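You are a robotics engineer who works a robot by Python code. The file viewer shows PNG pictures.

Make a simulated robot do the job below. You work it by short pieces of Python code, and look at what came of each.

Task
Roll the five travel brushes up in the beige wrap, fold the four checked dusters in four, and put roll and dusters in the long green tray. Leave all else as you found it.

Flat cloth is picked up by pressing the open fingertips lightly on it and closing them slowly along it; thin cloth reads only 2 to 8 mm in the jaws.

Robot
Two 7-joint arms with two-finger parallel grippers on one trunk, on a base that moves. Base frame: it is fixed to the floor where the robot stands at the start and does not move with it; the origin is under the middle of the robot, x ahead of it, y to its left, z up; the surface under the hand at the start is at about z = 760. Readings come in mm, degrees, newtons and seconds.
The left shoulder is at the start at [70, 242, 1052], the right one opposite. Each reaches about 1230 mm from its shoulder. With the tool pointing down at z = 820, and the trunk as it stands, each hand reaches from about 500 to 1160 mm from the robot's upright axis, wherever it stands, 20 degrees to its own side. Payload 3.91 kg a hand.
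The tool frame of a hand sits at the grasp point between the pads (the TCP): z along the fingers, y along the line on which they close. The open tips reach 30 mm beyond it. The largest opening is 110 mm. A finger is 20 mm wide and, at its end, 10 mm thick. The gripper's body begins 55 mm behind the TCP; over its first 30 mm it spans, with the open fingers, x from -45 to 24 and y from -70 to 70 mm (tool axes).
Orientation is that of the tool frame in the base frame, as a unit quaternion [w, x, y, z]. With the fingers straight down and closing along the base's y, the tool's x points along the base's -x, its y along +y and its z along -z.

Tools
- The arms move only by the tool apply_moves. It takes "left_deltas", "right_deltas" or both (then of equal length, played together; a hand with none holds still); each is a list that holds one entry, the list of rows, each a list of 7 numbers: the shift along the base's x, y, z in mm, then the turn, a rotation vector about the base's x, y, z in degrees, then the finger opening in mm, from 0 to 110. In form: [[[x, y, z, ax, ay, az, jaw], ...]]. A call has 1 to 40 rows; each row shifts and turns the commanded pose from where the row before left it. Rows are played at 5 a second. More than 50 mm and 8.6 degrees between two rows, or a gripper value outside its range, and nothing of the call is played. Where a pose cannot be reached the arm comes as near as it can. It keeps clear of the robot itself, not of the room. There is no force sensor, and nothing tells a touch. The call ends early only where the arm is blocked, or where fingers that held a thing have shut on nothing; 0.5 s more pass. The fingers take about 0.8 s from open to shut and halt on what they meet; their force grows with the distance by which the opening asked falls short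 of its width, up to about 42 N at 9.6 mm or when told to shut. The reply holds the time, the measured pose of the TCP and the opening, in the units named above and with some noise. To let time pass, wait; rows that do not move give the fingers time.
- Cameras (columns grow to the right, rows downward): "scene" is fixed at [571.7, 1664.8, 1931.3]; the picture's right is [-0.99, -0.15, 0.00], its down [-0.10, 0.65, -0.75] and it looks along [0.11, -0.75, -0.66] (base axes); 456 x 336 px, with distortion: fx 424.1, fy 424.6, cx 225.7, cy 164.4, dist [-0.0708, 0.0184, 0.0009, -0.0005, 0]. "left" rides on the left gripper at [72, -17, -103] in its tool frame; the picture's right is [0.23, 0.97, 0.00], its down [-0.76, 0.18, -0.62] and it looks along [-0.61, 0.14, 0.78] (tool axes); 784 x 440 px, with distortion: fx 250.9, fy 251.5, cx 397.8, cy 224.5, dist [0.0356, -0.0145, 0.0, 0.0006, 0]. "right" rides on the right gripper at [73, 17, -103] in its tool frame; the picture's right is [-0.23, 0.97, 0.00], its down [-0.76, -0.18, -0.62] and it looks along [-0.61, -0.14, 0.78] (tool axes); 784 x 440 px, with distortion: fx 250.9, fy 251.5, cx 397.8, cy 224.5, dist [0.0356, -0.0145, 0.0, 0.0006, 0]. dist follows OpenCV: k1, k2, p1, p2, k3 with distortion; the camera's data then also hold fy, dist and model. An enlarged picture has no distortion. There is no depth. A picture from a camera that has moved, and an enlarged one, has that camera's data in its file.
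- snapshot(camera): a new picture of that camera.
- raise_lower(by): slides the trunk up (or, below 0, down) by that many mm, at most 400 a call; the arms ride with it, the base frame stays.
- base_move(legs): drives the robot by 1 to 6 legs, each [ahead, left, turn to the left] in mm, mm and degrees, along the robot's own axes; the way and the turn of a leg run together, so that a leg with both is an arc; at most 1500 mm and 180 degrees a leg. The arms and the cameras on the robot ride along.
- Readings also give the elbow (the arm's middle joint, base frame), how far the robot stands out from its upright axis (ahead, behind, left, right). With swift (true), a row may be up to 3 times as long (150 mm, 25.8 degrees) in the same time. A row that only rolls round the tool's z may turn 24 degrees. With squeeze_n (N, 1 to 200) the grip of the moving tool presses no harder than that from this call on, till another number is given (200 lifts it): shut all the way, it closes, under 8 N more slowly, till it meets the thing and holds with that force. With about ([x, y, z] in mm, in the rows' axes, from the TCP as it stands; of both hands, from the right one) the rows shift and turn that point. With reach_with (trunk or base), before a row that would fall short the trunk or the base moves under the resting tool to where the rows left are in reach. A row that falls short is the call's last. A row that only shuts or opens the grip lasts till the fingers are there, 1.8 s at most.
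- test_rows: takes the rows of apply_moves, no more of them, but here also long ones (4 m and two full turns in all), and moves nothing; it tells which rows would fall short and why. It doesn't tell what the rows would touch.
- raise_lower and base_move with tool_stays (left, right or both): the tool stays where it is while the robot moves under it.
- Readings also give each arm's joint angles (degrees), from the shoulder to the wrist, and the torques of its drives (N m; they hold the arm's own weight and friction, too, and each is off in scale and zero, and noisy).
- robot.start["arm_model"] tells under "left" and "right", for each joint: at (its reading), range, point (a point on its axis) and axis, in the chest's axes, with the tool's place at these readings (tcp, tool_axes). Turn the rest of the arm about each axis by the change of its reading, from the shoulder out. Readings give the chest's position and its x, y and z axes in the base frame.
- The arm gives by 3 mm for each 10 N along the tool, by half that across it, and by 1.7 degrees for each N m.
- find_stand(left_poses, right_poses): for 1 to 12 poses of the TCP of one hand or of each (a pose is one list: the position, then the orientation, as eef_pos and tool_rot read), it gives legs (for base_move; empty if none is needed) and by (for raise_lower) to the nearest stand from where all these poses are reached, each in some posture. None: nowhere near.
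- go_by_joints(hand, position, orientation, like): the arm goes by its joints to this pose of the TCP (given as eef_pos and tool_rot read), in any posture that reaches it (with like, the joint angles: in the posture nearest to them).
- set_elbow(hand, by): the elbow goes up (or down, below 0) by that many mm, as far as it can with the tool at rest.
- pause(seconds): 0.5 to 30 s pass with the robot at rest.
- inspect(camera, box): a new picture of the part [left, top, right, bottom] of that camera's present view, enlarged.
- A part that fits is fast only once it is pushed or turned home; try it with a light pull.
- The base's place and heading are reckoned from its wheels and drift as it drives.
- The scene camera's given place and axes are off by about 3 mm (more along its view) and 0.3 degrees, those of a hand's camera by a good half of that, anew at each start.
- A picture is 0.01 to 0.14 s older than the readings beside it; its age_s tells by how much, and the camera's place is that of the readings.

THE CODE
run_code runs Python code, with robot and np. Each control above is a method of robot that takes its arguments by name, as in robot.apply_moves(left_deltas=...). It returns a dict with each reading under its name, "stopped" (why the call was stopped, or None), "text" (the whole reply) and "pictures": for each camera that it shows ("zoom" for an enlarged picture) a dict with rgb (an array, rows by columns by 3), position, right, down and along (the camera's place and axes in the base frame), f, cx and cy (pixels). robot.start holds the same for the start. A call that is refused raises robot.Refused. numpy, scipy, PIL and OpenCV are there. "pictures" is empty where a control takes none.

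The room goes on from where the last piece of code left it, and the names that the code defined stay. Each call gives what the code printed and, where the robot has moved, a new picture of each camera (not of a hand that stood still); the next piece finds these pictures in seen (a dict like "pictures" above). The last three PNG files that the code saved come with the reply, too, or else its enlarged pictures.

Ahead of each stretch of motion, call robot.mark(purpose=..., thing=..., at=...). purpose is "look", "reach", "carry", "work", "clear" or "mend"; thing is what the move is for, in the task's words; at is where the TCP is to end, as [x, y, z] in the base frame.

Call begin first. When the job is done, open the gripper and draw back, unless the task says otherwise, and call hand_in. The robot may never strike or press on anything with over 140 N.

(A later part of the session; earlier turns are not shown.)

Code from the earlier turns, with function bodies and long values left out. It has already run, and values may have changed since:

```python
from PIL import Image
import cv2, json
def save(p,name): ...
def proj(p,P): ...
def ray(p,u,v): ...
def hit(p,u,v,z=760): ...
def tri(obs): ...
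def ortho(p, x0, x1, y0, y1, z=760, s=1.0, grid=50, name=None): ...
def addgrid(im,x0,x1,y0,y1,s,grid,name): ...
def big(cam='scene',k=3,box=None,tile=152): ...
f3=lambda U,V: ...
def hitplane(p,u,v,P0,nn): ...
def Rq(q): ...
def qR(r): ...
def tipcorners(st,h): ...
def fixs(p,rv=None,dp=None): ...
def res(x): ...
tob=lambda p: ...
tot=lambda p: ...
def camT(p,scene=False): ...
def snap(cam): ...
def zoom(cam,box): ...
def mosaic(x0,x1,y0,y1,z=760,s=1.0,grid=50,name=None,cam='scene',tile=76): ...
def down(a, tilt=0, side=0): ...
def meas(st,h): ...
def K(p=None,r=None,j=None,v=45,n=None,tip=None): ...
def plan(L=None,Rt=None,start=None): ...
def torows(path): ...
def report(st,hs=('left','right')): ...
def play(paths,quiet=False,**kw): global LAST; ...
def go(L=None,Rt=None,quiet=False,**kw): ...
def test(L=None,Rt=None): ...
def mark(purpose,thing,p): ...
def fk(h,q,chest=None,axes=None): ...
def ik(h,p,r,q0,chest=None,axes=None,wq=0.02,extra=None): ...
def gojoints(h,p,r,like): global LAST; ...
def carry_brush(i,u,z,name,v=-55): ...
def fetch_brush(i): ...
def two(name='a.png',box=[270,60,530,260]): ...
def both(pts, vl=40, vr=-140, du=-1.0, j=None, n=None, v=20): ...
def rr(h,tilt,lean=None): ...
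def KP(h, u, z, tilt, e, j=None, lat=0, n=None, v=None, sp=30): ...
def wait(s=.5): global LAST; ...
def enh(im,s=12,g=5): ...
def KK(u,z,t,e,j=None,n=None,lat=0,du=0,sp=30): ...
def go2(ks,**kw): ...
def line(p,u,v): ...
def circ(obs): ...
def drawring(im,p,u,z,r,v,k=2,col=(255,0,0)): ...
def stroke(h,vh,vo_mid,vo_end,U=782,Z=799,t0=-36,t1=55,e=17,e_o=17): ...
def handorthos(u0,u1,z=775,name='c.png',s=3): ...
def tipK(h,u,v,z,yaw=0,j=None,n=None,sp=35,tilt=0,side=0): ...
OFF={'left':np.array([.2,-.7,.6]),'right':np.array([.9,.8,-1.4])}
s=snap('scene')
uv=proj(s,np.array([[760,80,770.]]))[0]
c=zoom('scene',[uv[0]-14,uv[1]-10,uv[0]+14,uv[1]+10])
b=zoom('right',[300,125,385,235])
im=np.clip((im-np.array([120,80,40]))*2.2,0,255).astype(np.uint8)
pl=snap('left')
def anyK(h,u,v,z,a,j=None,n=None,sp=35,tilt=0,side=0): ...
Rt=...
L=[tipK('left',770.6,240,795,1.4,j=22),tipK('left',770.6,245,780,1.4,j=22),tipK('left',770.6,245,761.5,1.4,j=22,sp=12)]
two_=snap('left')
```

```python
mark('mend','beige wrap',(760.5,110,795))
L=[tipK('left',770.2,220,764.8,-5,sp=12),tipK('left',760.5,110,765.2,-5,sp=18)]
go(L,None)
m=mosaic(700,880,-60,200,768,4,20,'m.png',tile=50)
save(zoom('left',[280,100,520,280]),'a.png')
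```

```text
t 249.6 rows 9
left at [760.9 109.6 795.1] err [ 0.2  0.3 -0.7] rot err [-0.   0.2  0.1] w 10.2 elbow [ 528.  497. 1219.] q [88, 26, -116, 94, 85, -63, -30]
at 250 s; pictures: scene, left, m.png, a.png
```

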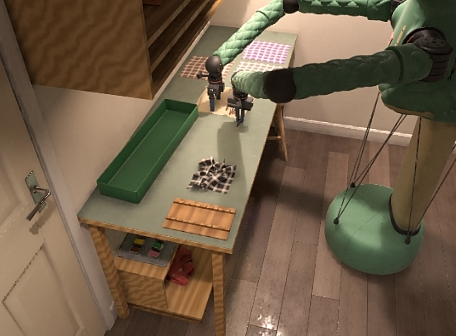

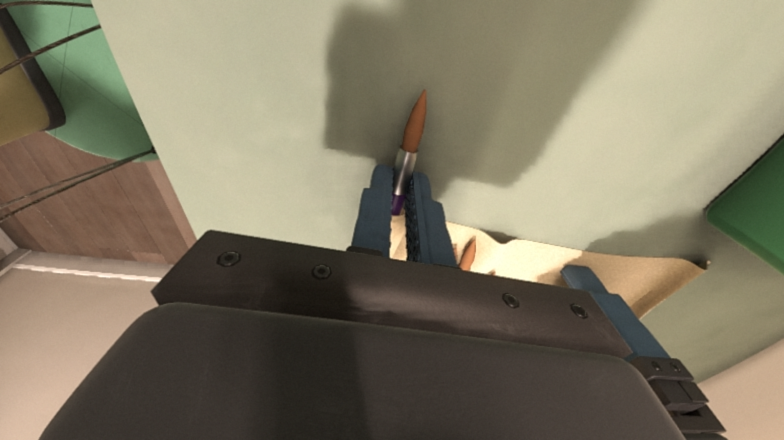

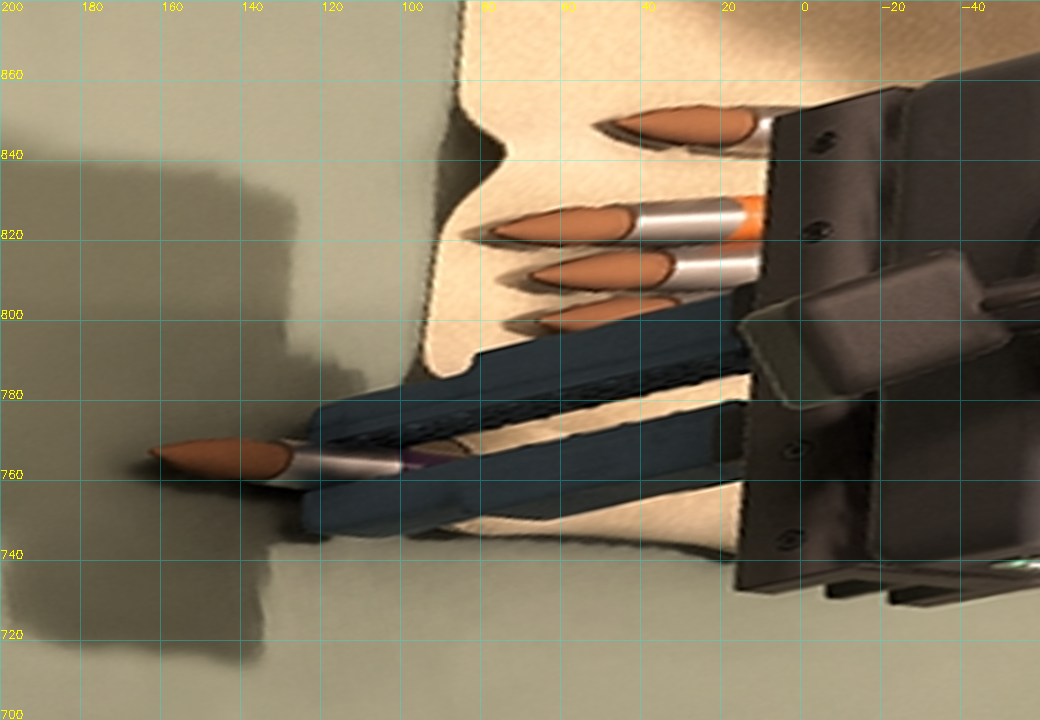

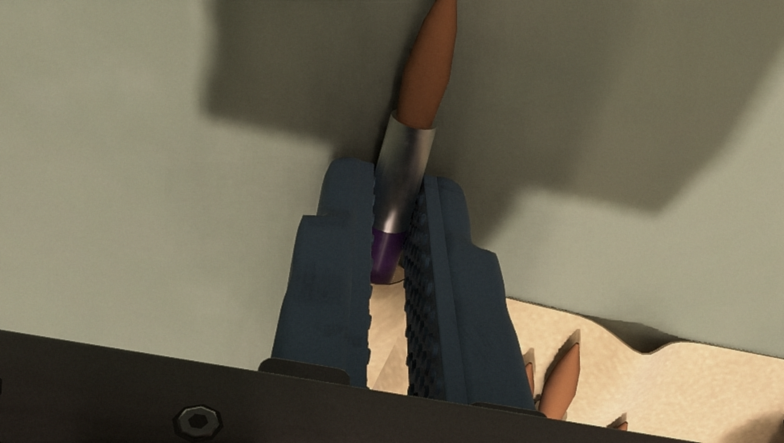

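```python
mark('mend','beige wrap',(712,106,796))
L=[tipK('left',712,106,766,6,sp=7)]
go(L,None)
m=mosaic(660,880,-140,160,768,3.5,20,'m.png',tile=50)
save(snap('left'),'a.png')
```

```text
t 252.0 rows 7
left at [711.9 106.  795.6] err [-0.3  0.7 -1. ] rot err [-0.1  0.1 -0.2] w 10.2 elbow [ 519.  512. 1221.] q [88, 27, -117, 101, 82, -63, -13]
at 252 s; pictures: scene, left, m.png, a.png
```

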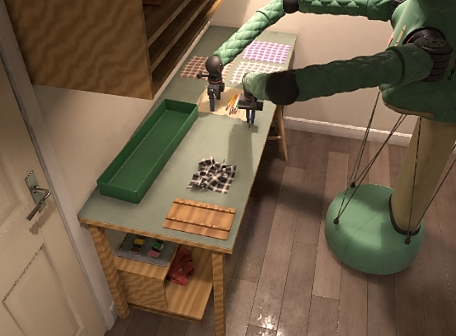

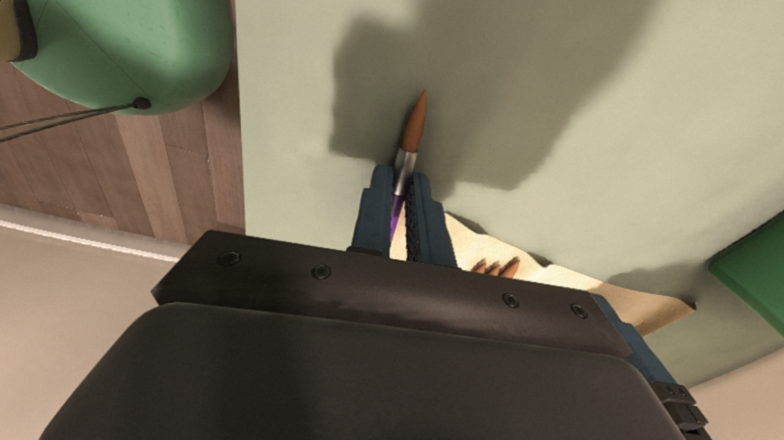

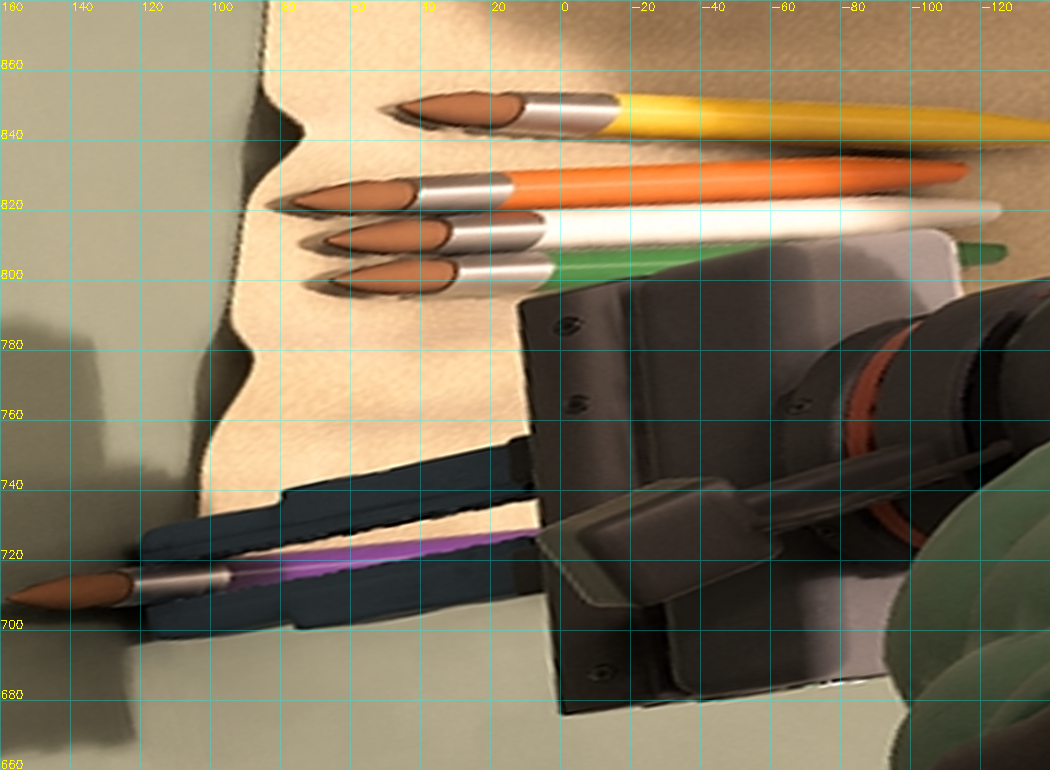

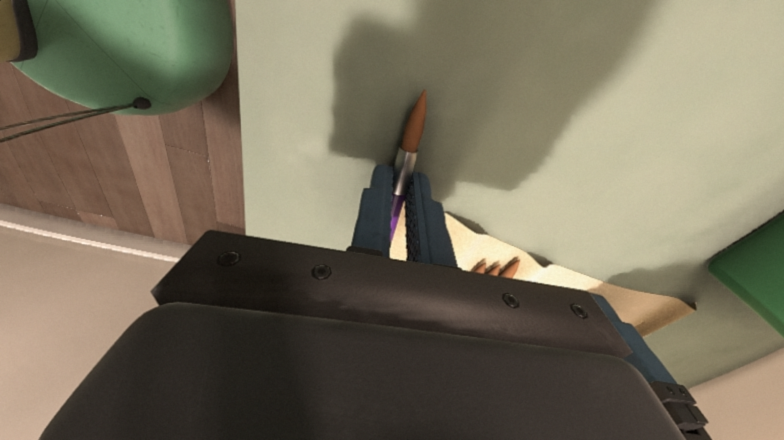

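```python
mark('mend','beige wrap',(690,-25,797))
L=[tipK('left',714,96,766,13,sp=8),tipK('left',716,-25,766.5,14,sp=13),tipK('left',690,-25,767,7,sp=7)]
test(L,None)
go(L,None)
m=mosaic(660,880,-200,120,768,3.5,20,'m.png',tile=50)
save(snap('left'),'a.png')
```

```text
15 every row is in reach
t 255.8 rows 15
left at [689.7 -26.  796.8] err [-0.5 -0.3 -0.8] rot err [ 0.2  0.  -0.1] w 10.2 elbow [ 562.  411. 1208.] q [87, 16, -115, 99, 82, -65, -3]
at 256 s; pictures: scene, left, m.png, a.png
```

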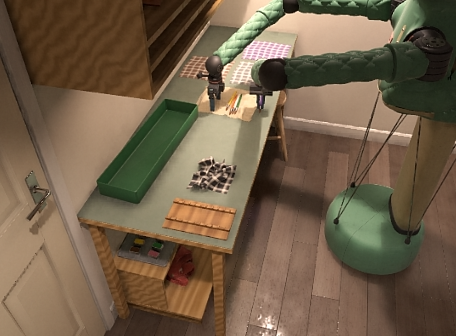

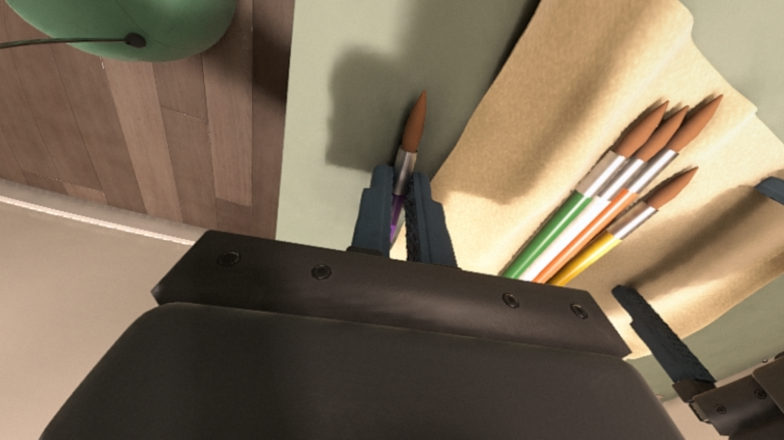

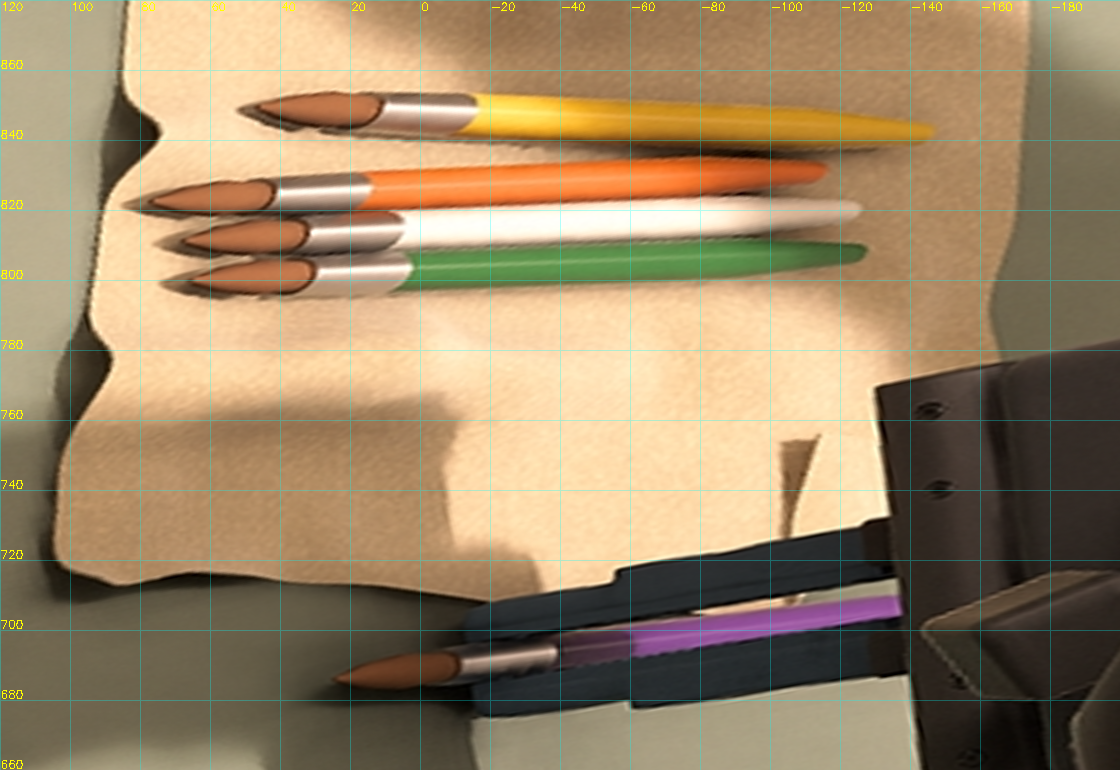

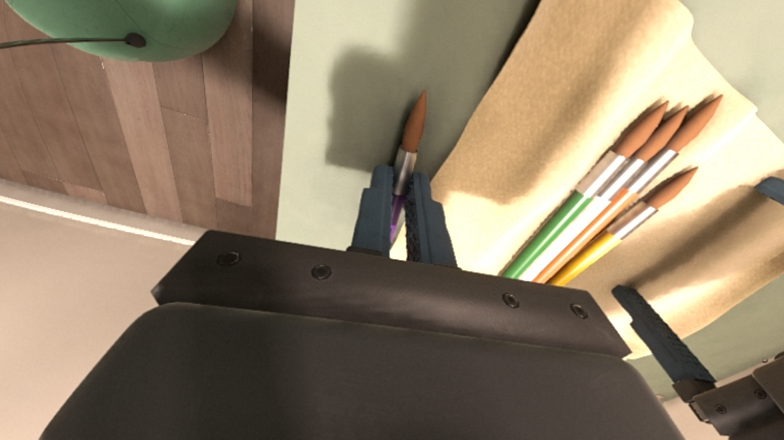

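```python
mark('mend','beige wrap',(700,55,800))
L=[tipK('left',692,20,768,9,sp=25),tipK('left',700,55,768,14,sp=20)]
go(L,None)
m=mosaic(660,880,-210,0,765,4.5,20,'m.png',tile=50)
save(zoom('scene',[215,85,275,130]),'a.png')
```

```text
t 257.2 rows 4
left at [700.1  55.5 797.4] err [-0.1  1.2 -1.2] rot err [-0.1  0.1  0.2] w 10.2 elbow [ 536.  479. 1215.] q [88, 23, -116, 101, 82, -64, -1]
at 257 s; pictures: scene, left, m.png, a.png
```

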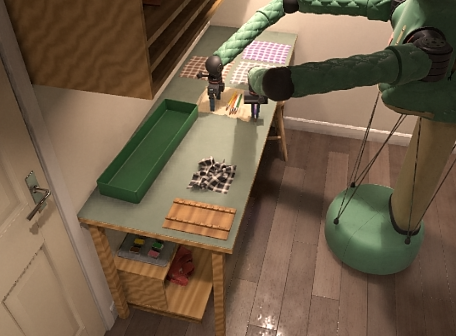

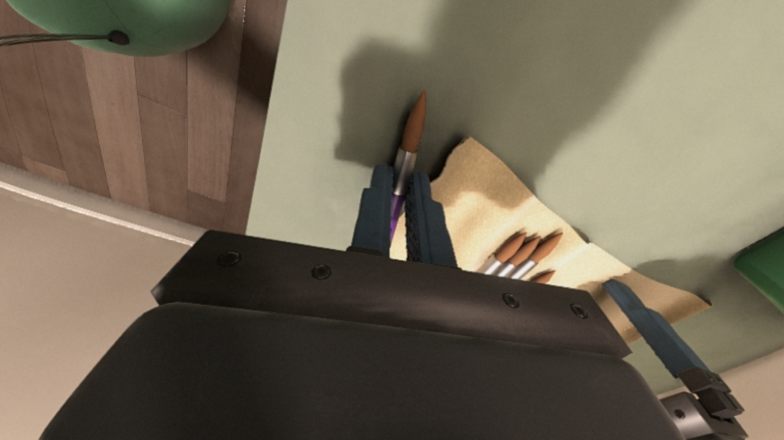

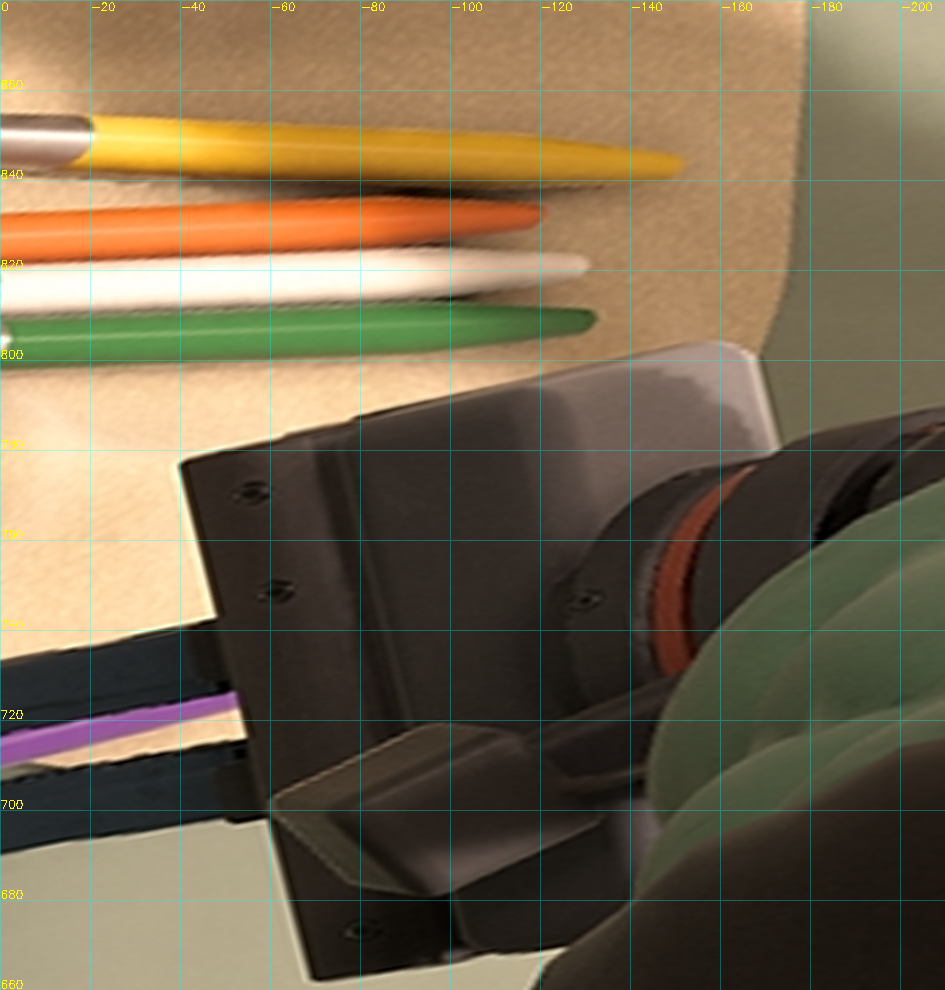

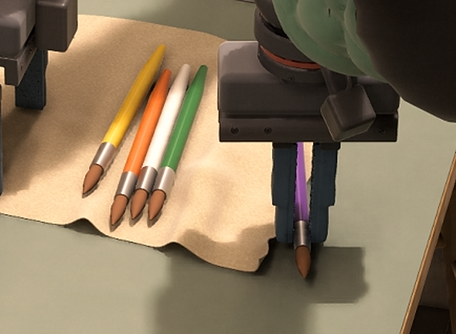

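```python
pr=snap('right'); save(pr,'a.png')
o=ortho(pr,880,1040,-220,120,z=763,s=3.5,grid=20,name='b.png')
m=mosaic(900,1080,-220,60,763,4,20,'m.png',tile=50)
```

```text
at 257 s; pictures: a.png, b.png, m.png
```

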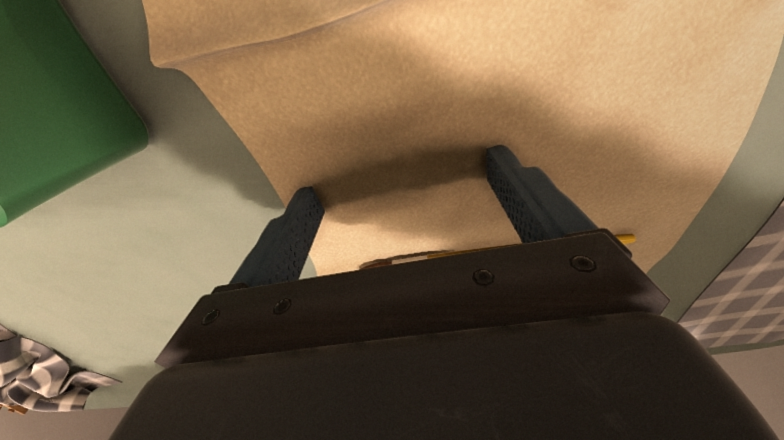

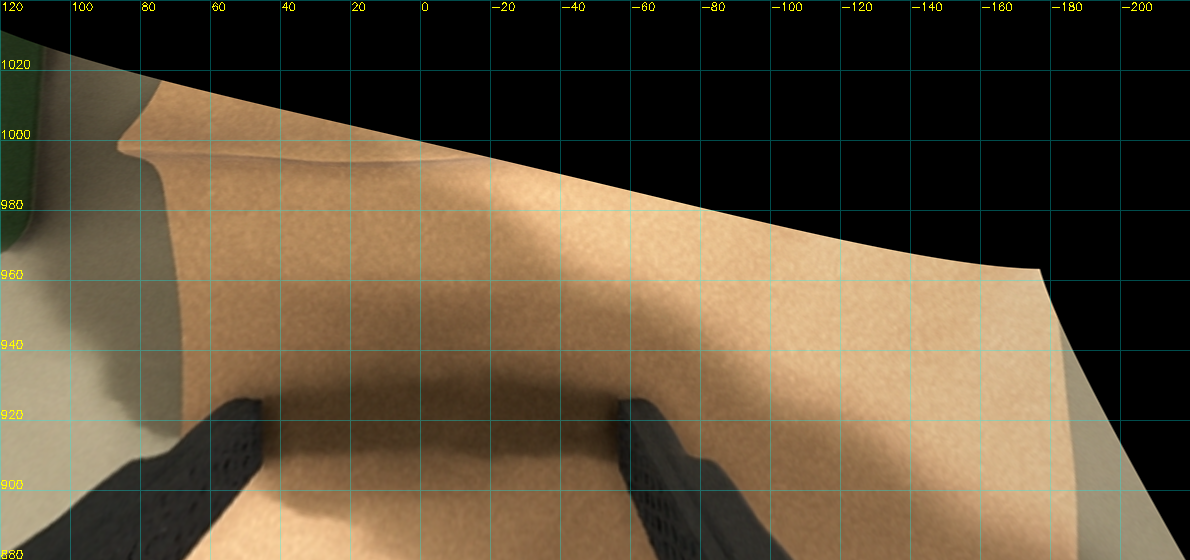

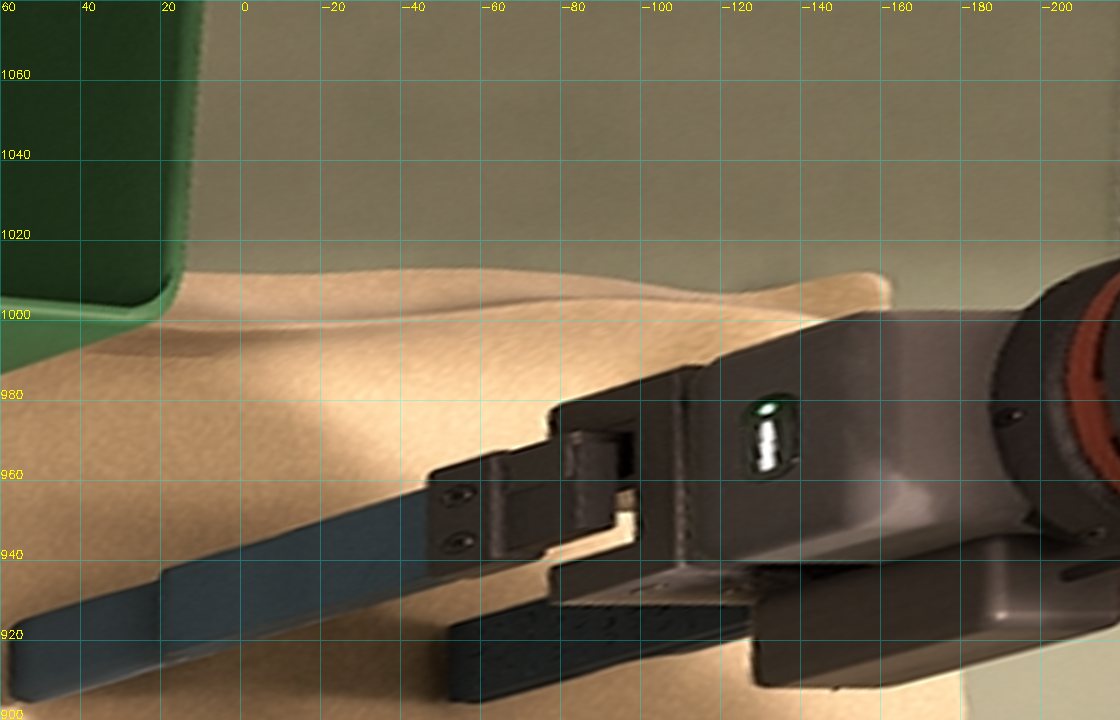

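```python
mark('carry','purple brush',(808.7,11,803))
Rt=[anyK('right',912,-10,785,0,j=100,sp=20),anyK('right',850,-120,815,-45,j=60,sp=40),anyK('right',745,-150,815,-90,j=38,sp=40)]
L=[tipK('left',703,55,785,13,sp=20),tipK('left',745,35,795,8),tipK('left',808.7,11,786,3.2)]
test(L,Rt); go(L,Rt)
pl=snap('left'); pr=snap('right')
a=ortho(pl,770,870,-60,100,z=767,s=4,grid=10); b=ortho(pr,680,860,-200,-40,z=765,s=4,grid=20)
Image.fromarray(a).save('a.png'); Image.fromarray(b).save('b.png')
m=mosaic(660,880,-200,120,765,3.5,20,'m.png',tile=50)
```

```text
14 every row is in reach
t 260.4 rows 14
left at [809.2  10.5 816.4] err [ 0.3  0.2 -0.2] rot err [0.3 0.3 0.3] w 10.2 elbow [ 563.  406. 1214.] q [87, 15, -112, 84, 89, -67, -23]
right at [ 745.  -150.4  845.8] err [-0.9 -1.2  2.2] rot err [ 0.3  0.2 -0.1] w 37.7 elbow [ 527. -559. 1244.] q [90, 46, -114, 107, 83, -67, -22]
at 260 s; pictures: scene, right, left, a.png, b.png, m.png
```

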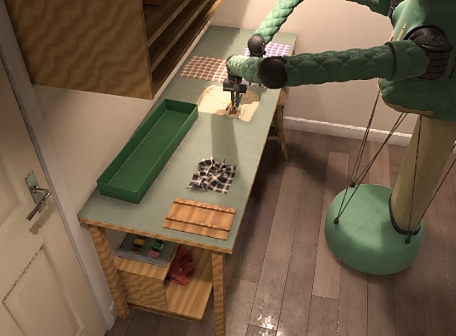

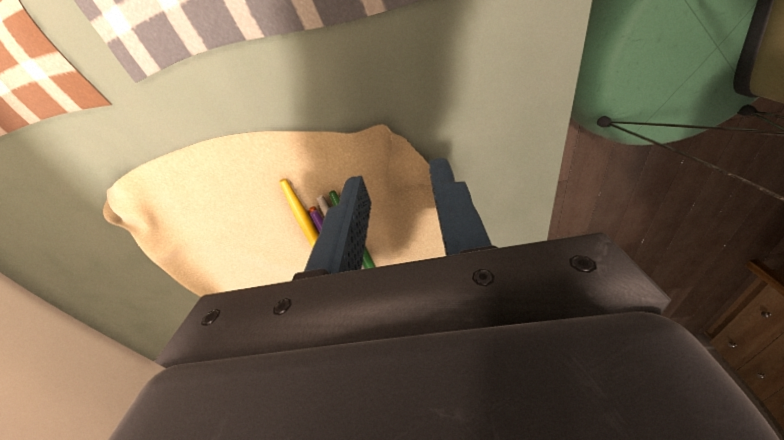

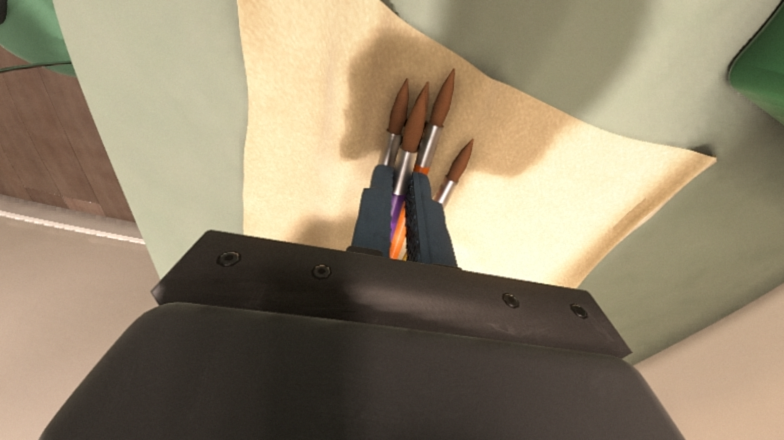

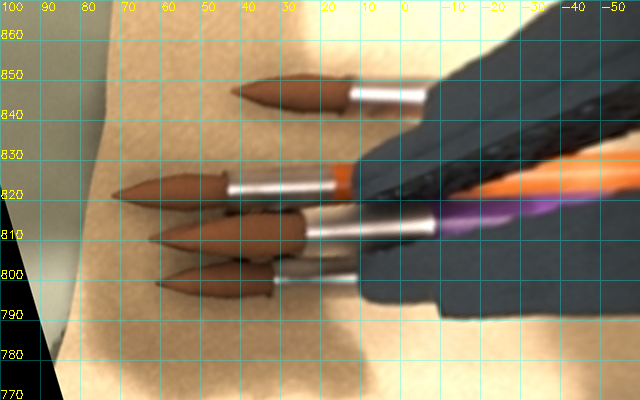

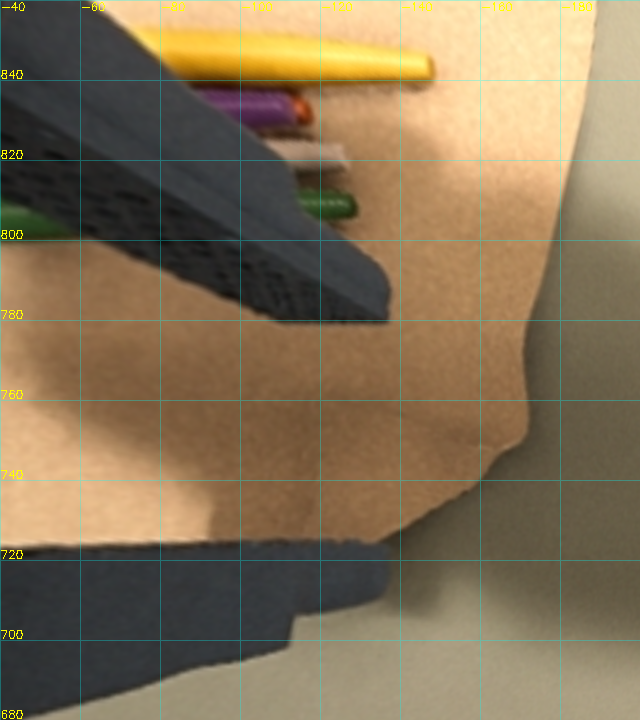

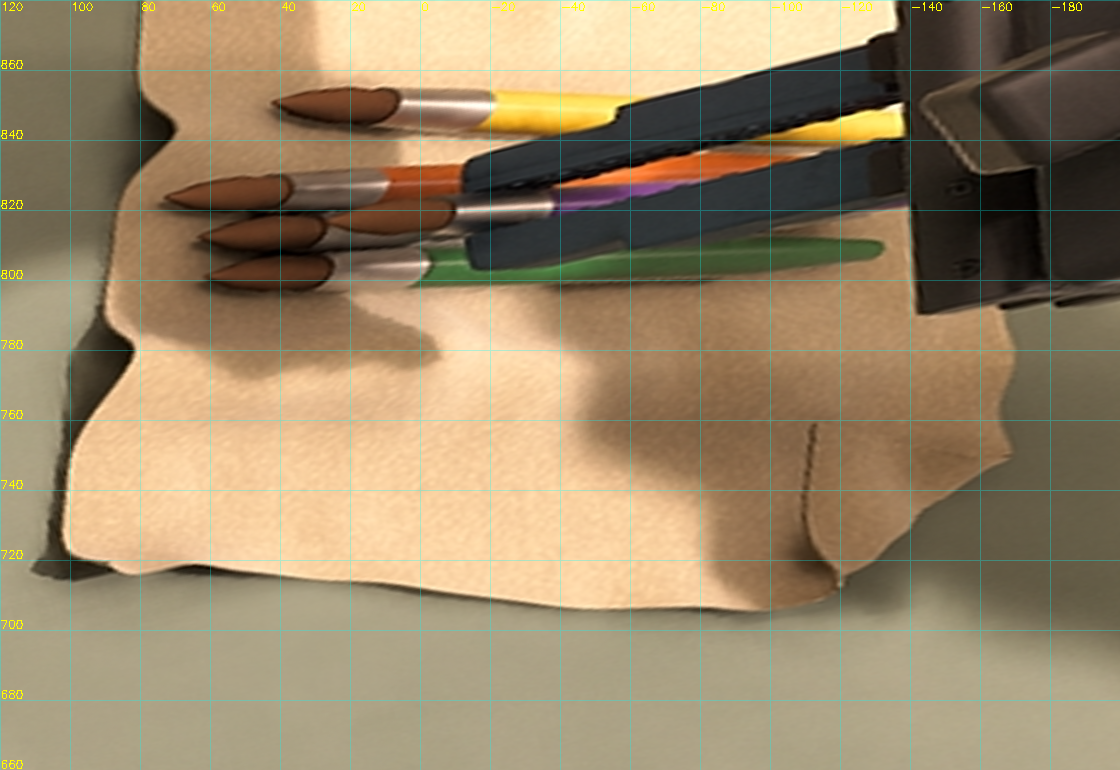

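```python
mark('carry','purple brush',(806.8,11,803))
go([tipK('left',806.8,11,773.4,3.2,sp=6)],None)
go([K(j=17,n=2)],None,quiet=True)
mark('reach','yellow brush',(847.5,-3,792))
go([tipK('left',807.5,11,790,3.2,sp=12),tipK('left',840,-1,792,-1,j=17,sp=25),tipK('left',847.5,-3,780,-2,j=17,sp=12)],None)
pl=snap('left')
a=ortho(pl,770,870,-60,100,z=767,s=5,grid=10,name='a.png')
m=mosaic(760,880,-160,100,768,4,20,'m.png',tile=50)
```

```text
t 261.3 rows 3
left at [807.   10.4 802.4] err [ 0.   0.1 -1.6] rot err [0.1 0.3 0.3] w 10.2 elbow [ 563.  405. 1204.] q [86, 15, -112, 83, 88, -66, -22]
t 263.4 rows 4
left at [847.2  -3.4 809.7] err [-0.5  0.3 -0.9] rot err [-0.   0.2  0.1] w 17.3 elbow [ 570.  377. 1200.] q [86, 12, -111, 76, 90, -67, -32]
at 263 s; pictures: scene, left, a.png, m.png
```

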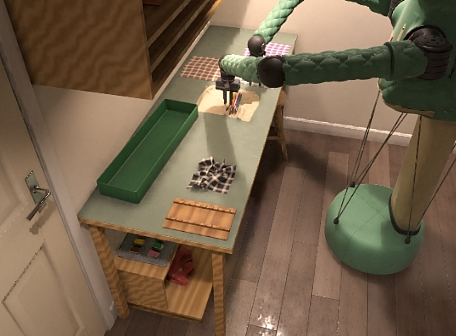

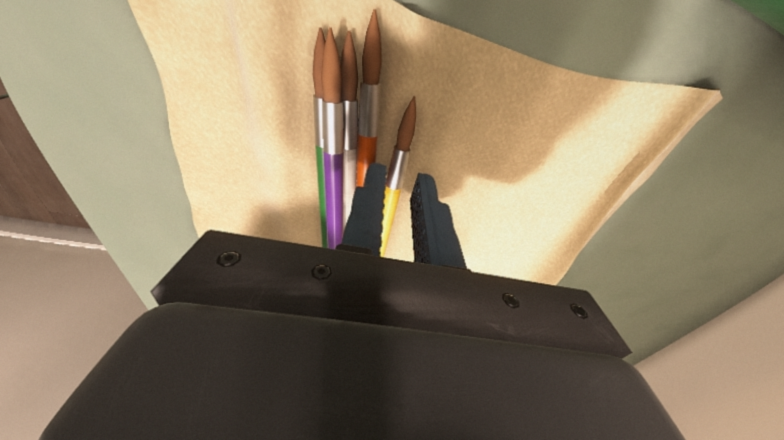

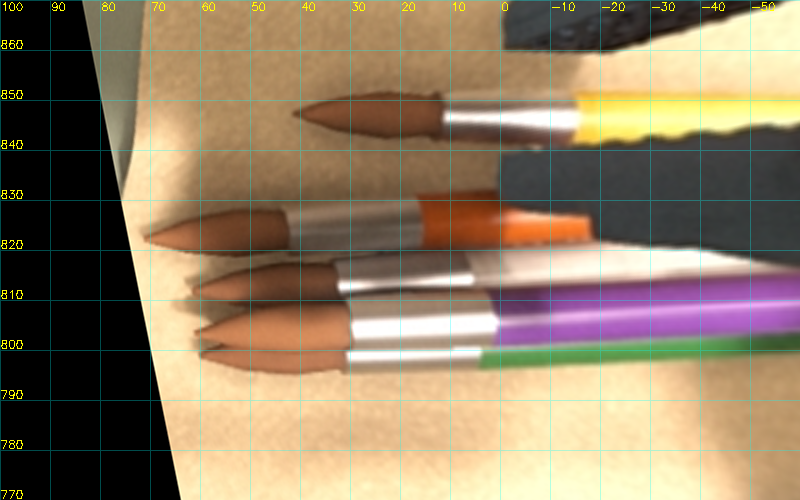

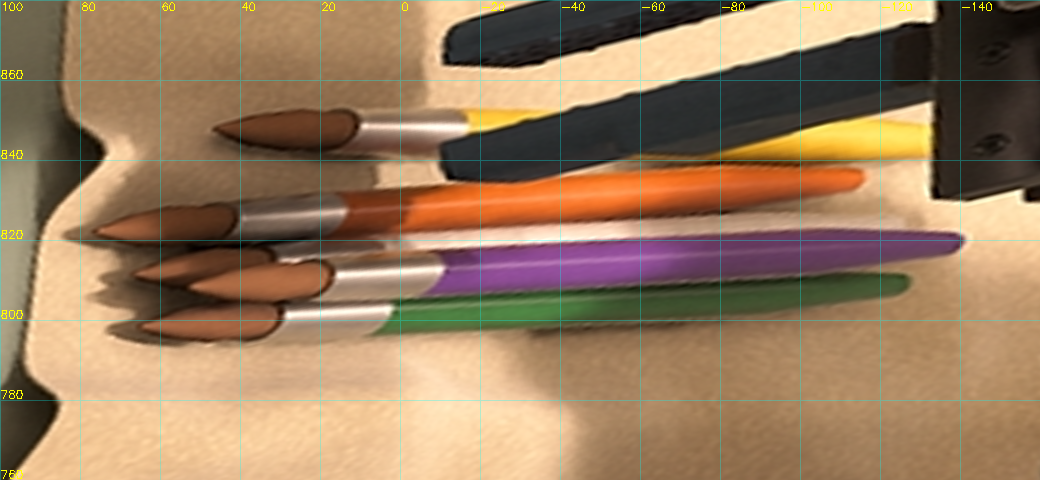

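```python
mark('reach','yellow brush',(850,3,794))
go([tipK('left',850,3,774,-1.5,j=17,sp=8),tipK('left',850,3,763.8,-1.5,sp=6)],None)
go([K(j=4,n=2)],None)
mark('carry','yellow brush',(820,22,813))
go([tipK('left',850,3,785,-1.5,sp=15),tipK('left',835,14,794,2,sp=15),tipK('left',820.3,22,783.5,4,sp=8)],None)
pl=snap('left')
a=ortho(pl,770,870,-60,100,z=777,s=5,grid=10,name='a.png')
m=mosaic(760,880,-160,100,777,4,20,'m.png',tile=50)
```

```text
t 264.4 rows 3
left at [850.1   2.7 793.3] err [-0.1  0.4 -1.1] rot err [0.1 0.2 0.1] w 17.3 elbow [ 569.  377. 1189.] q [84, 12, -111, 75, 90, -67, -33]
t 265.9 rows 2
left at [850.2   2.6 793.7] err [ 0.   0.3 -0.7] rot err [0.2 0.2 0. ] w 10.2 elbow [ 569.  377. 1189.] q [84, 12, -111, 75, 90, -67, -32]
t 268.1 rows 6
left at [819.9  21.6 813.1] err [-0.6  0.3 -1. ] rot err [0.2 0.  0.1] w 10.2 elbow [ 562.  412. 1208.] q [86, 16, -112, 82, 88, -67, -23]
at 268 s; pictures: scene, left, a.png, m.png
```

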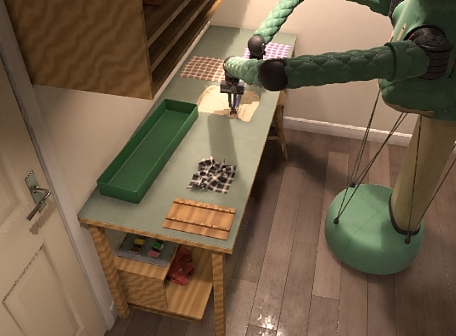

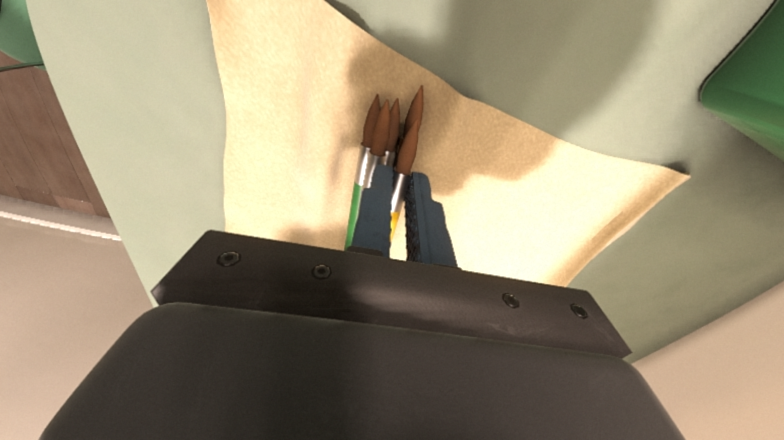

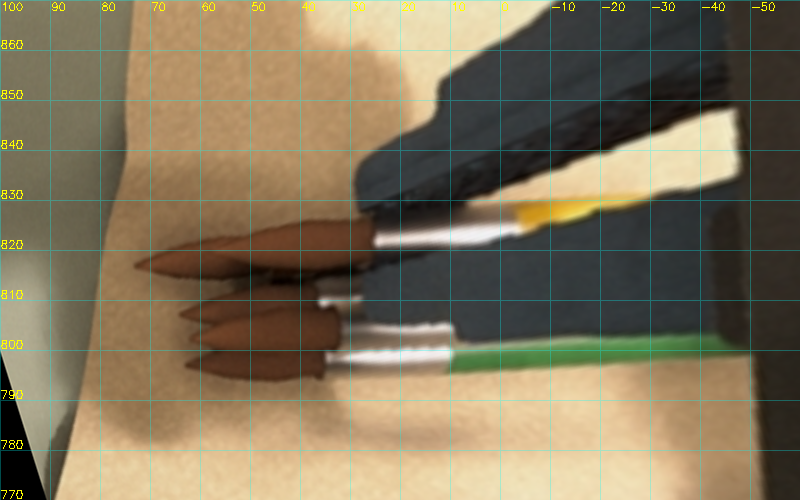

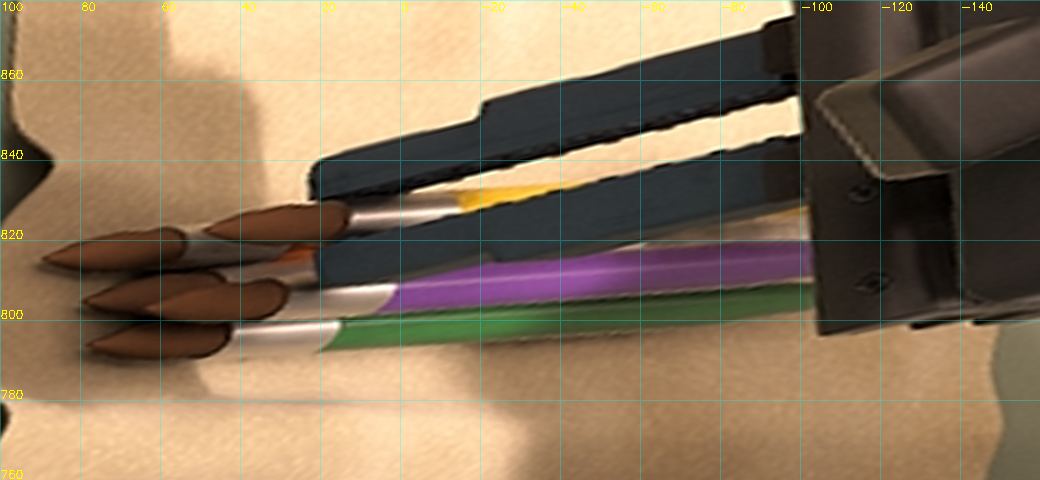

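```python
go([tipK('left',819,22,783,4,n=1),K(j=15,n=3)],None,quiet=True)
mark('reach','five travel brushes',(817,-35,815))
go([tipK('left',819,20,793,4,j=20,sp=12),tipK('left',817,-38,792,3.8,j=52,sp=22)],None)
pl=snap('left')
a=ortho(pl,770,870,-100,60,z=770,s=5,grid=10,name='a.png')
m=mosaic(760,880,-160,100,770,4,20,'m.png',tile=50)
```

```text
t 270.3 rows 4
left at [816.9 -37.6 821.2] err [-0.3  1.1 -1.4] rot err [0.1 0.2 0.1] w 52.4 elbow [ 574.  366. 1210.] q [86, 11, -111, 80, 90, -68, -21]
at 270 s; pictures: scene, left, a.png, m.png
```

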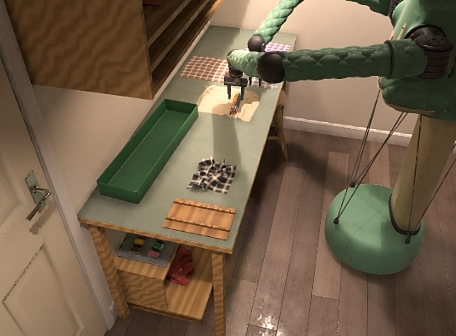

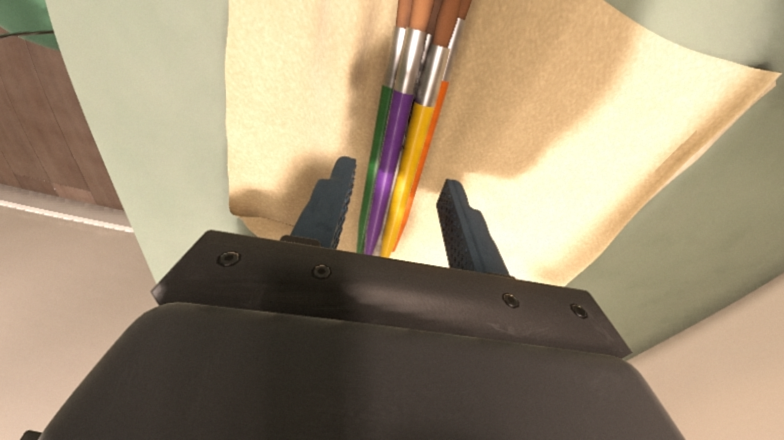

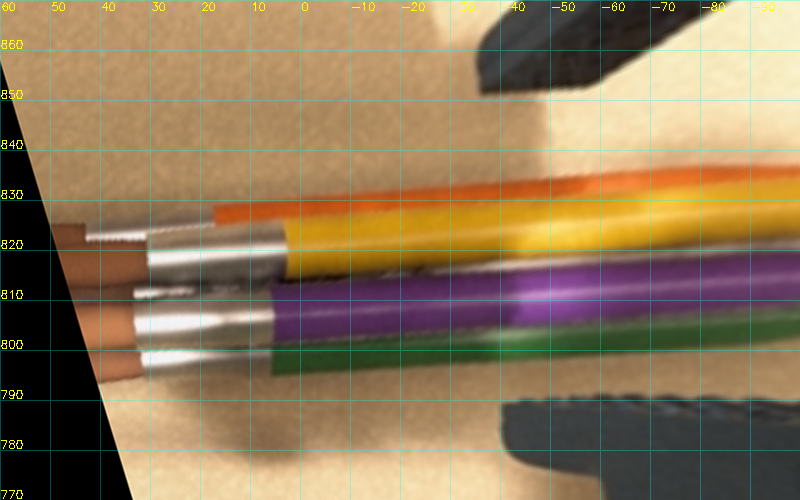

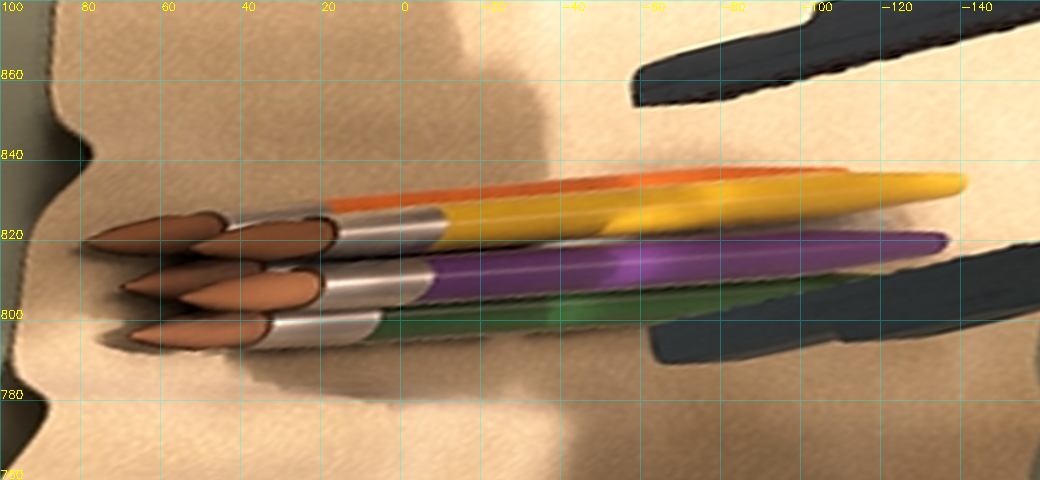

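```python
mark('work','five travel brushes',(816,-54,794))
go([tipK('left',816.4,-38,763.5,3.8,j=46,sp=12)],[tipK('right',738,-172,812,0,j=38)],quiet=True)
go([K(j=32.5,n=3)],None,squeeze_n=8)
go([tipK('left',816,-54,764.2,-3,n=5)],None)
go([K(j=48,n=2)],None,quiet=True)
pl=snap('left')
a=ortho(pl,770,870,-100,60,z=770,s=5,grid=10,name='a.png')
m=mosaic(680,880,-160,120,768,4,20,'m.png',tile=50)
```

```text
t 272.7 rows 3
left at [816.5 -38.1 793.2] err [-0.1  0.6 -0.9] rot err [-0.   0.2 -0. ] w 34.3 elbow [ 573.  360. 1190.] q [84, 10, -112, 79, 88, -66, -22]
t 274.1 rows 5
left at [816.2 -54.6 793.9] err [-0.   0.1 -0.9] rot err [ 0.3 -0.2  0.2] w 34.3 elbow [ 576.  345. 1192.] q [84, 9, -112, 78, 89, -66, -28]
at 275 s; pictures: scene, right, left, a.png, m.png
```

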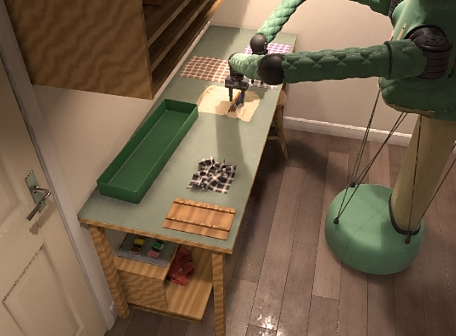

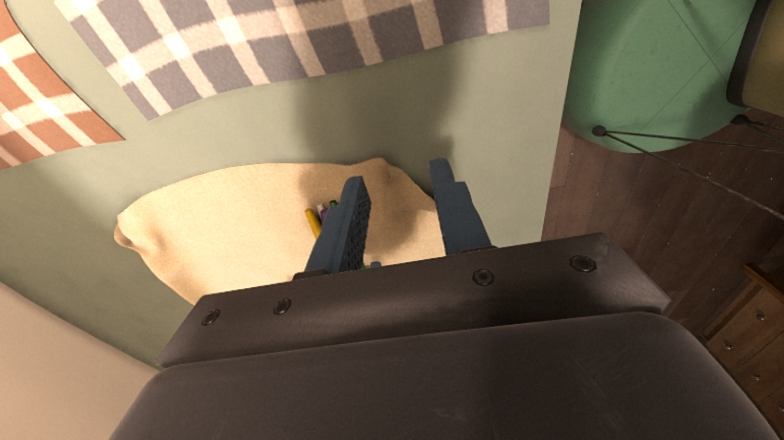

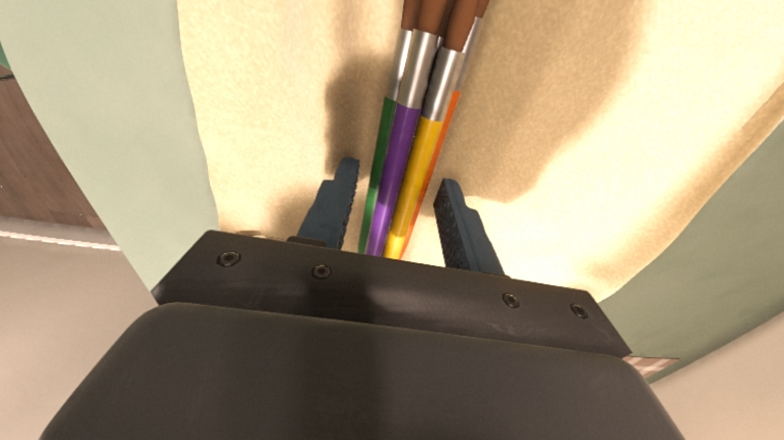

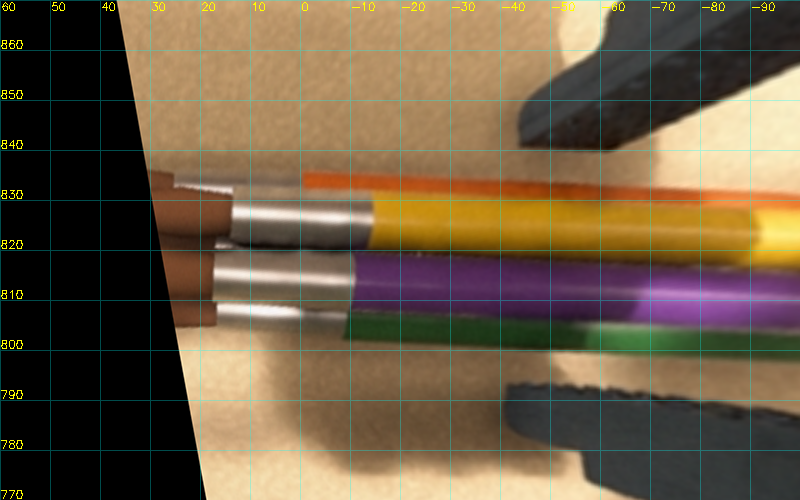

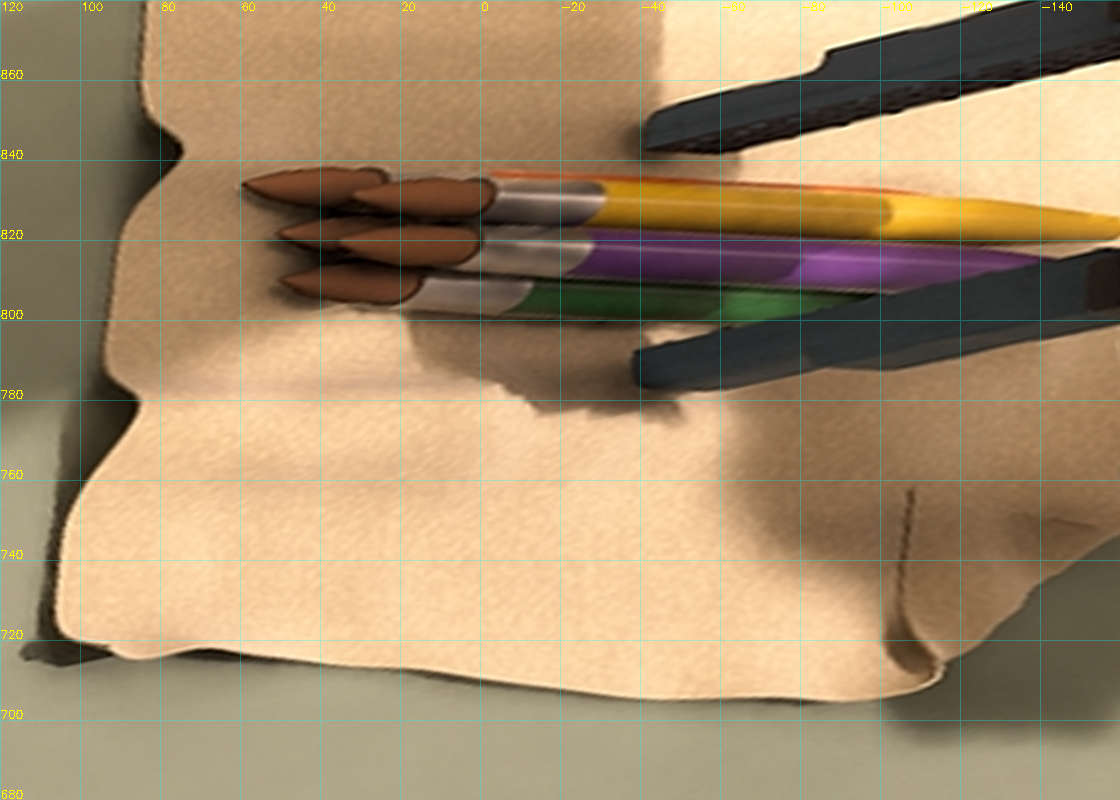

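```python
mark('reach','beige wrap',(747.5,28,789))
L=[tipK('left',816,-54,790,-3,j=48,sp=18),tipK('left',770,10,797,-3,j=40),tipK('left',747.5,28,782,-3,j=38,sp=20)]
Rt=[K(),tipK('right',738,-130,800,-3,j=38),tipK('right',738,-94,782,-3,j=38,sp=20)]
test(L,Rt); go(L,Rt,squeeze_n=200)
a=ortho(snap('left'),680,850,-30,120,z=761.4,s=4,grid=10)
b=ortho(snap('right'),680,850,-190,-40,z=761.4,s=4,grid=10)
Image.fromarray(np.hstack([a,b])).save('c.png')
```

```text
6 every row is in reach
t 276.6 rows 6
left at [747.3  27.6 812.3] err [-0.4  0.3 -0.3] rot err [ 0.4 -0.1  0.2] w 37.4 elbow [ 552.  442. 1222.] q [88, 19, -114, 94, 85, -65, -22]
right at [737.6 -93.9 812.4] err [-1.3 -0.7  1.8] rot err [ 0.1  0.4 -0.1] w 37.7 elbow [ 557. -513. 1223.] q [88, 40, -114, 105, 81, -65, -14]
at 277 s; pictures: scene, right, left, c.png
```

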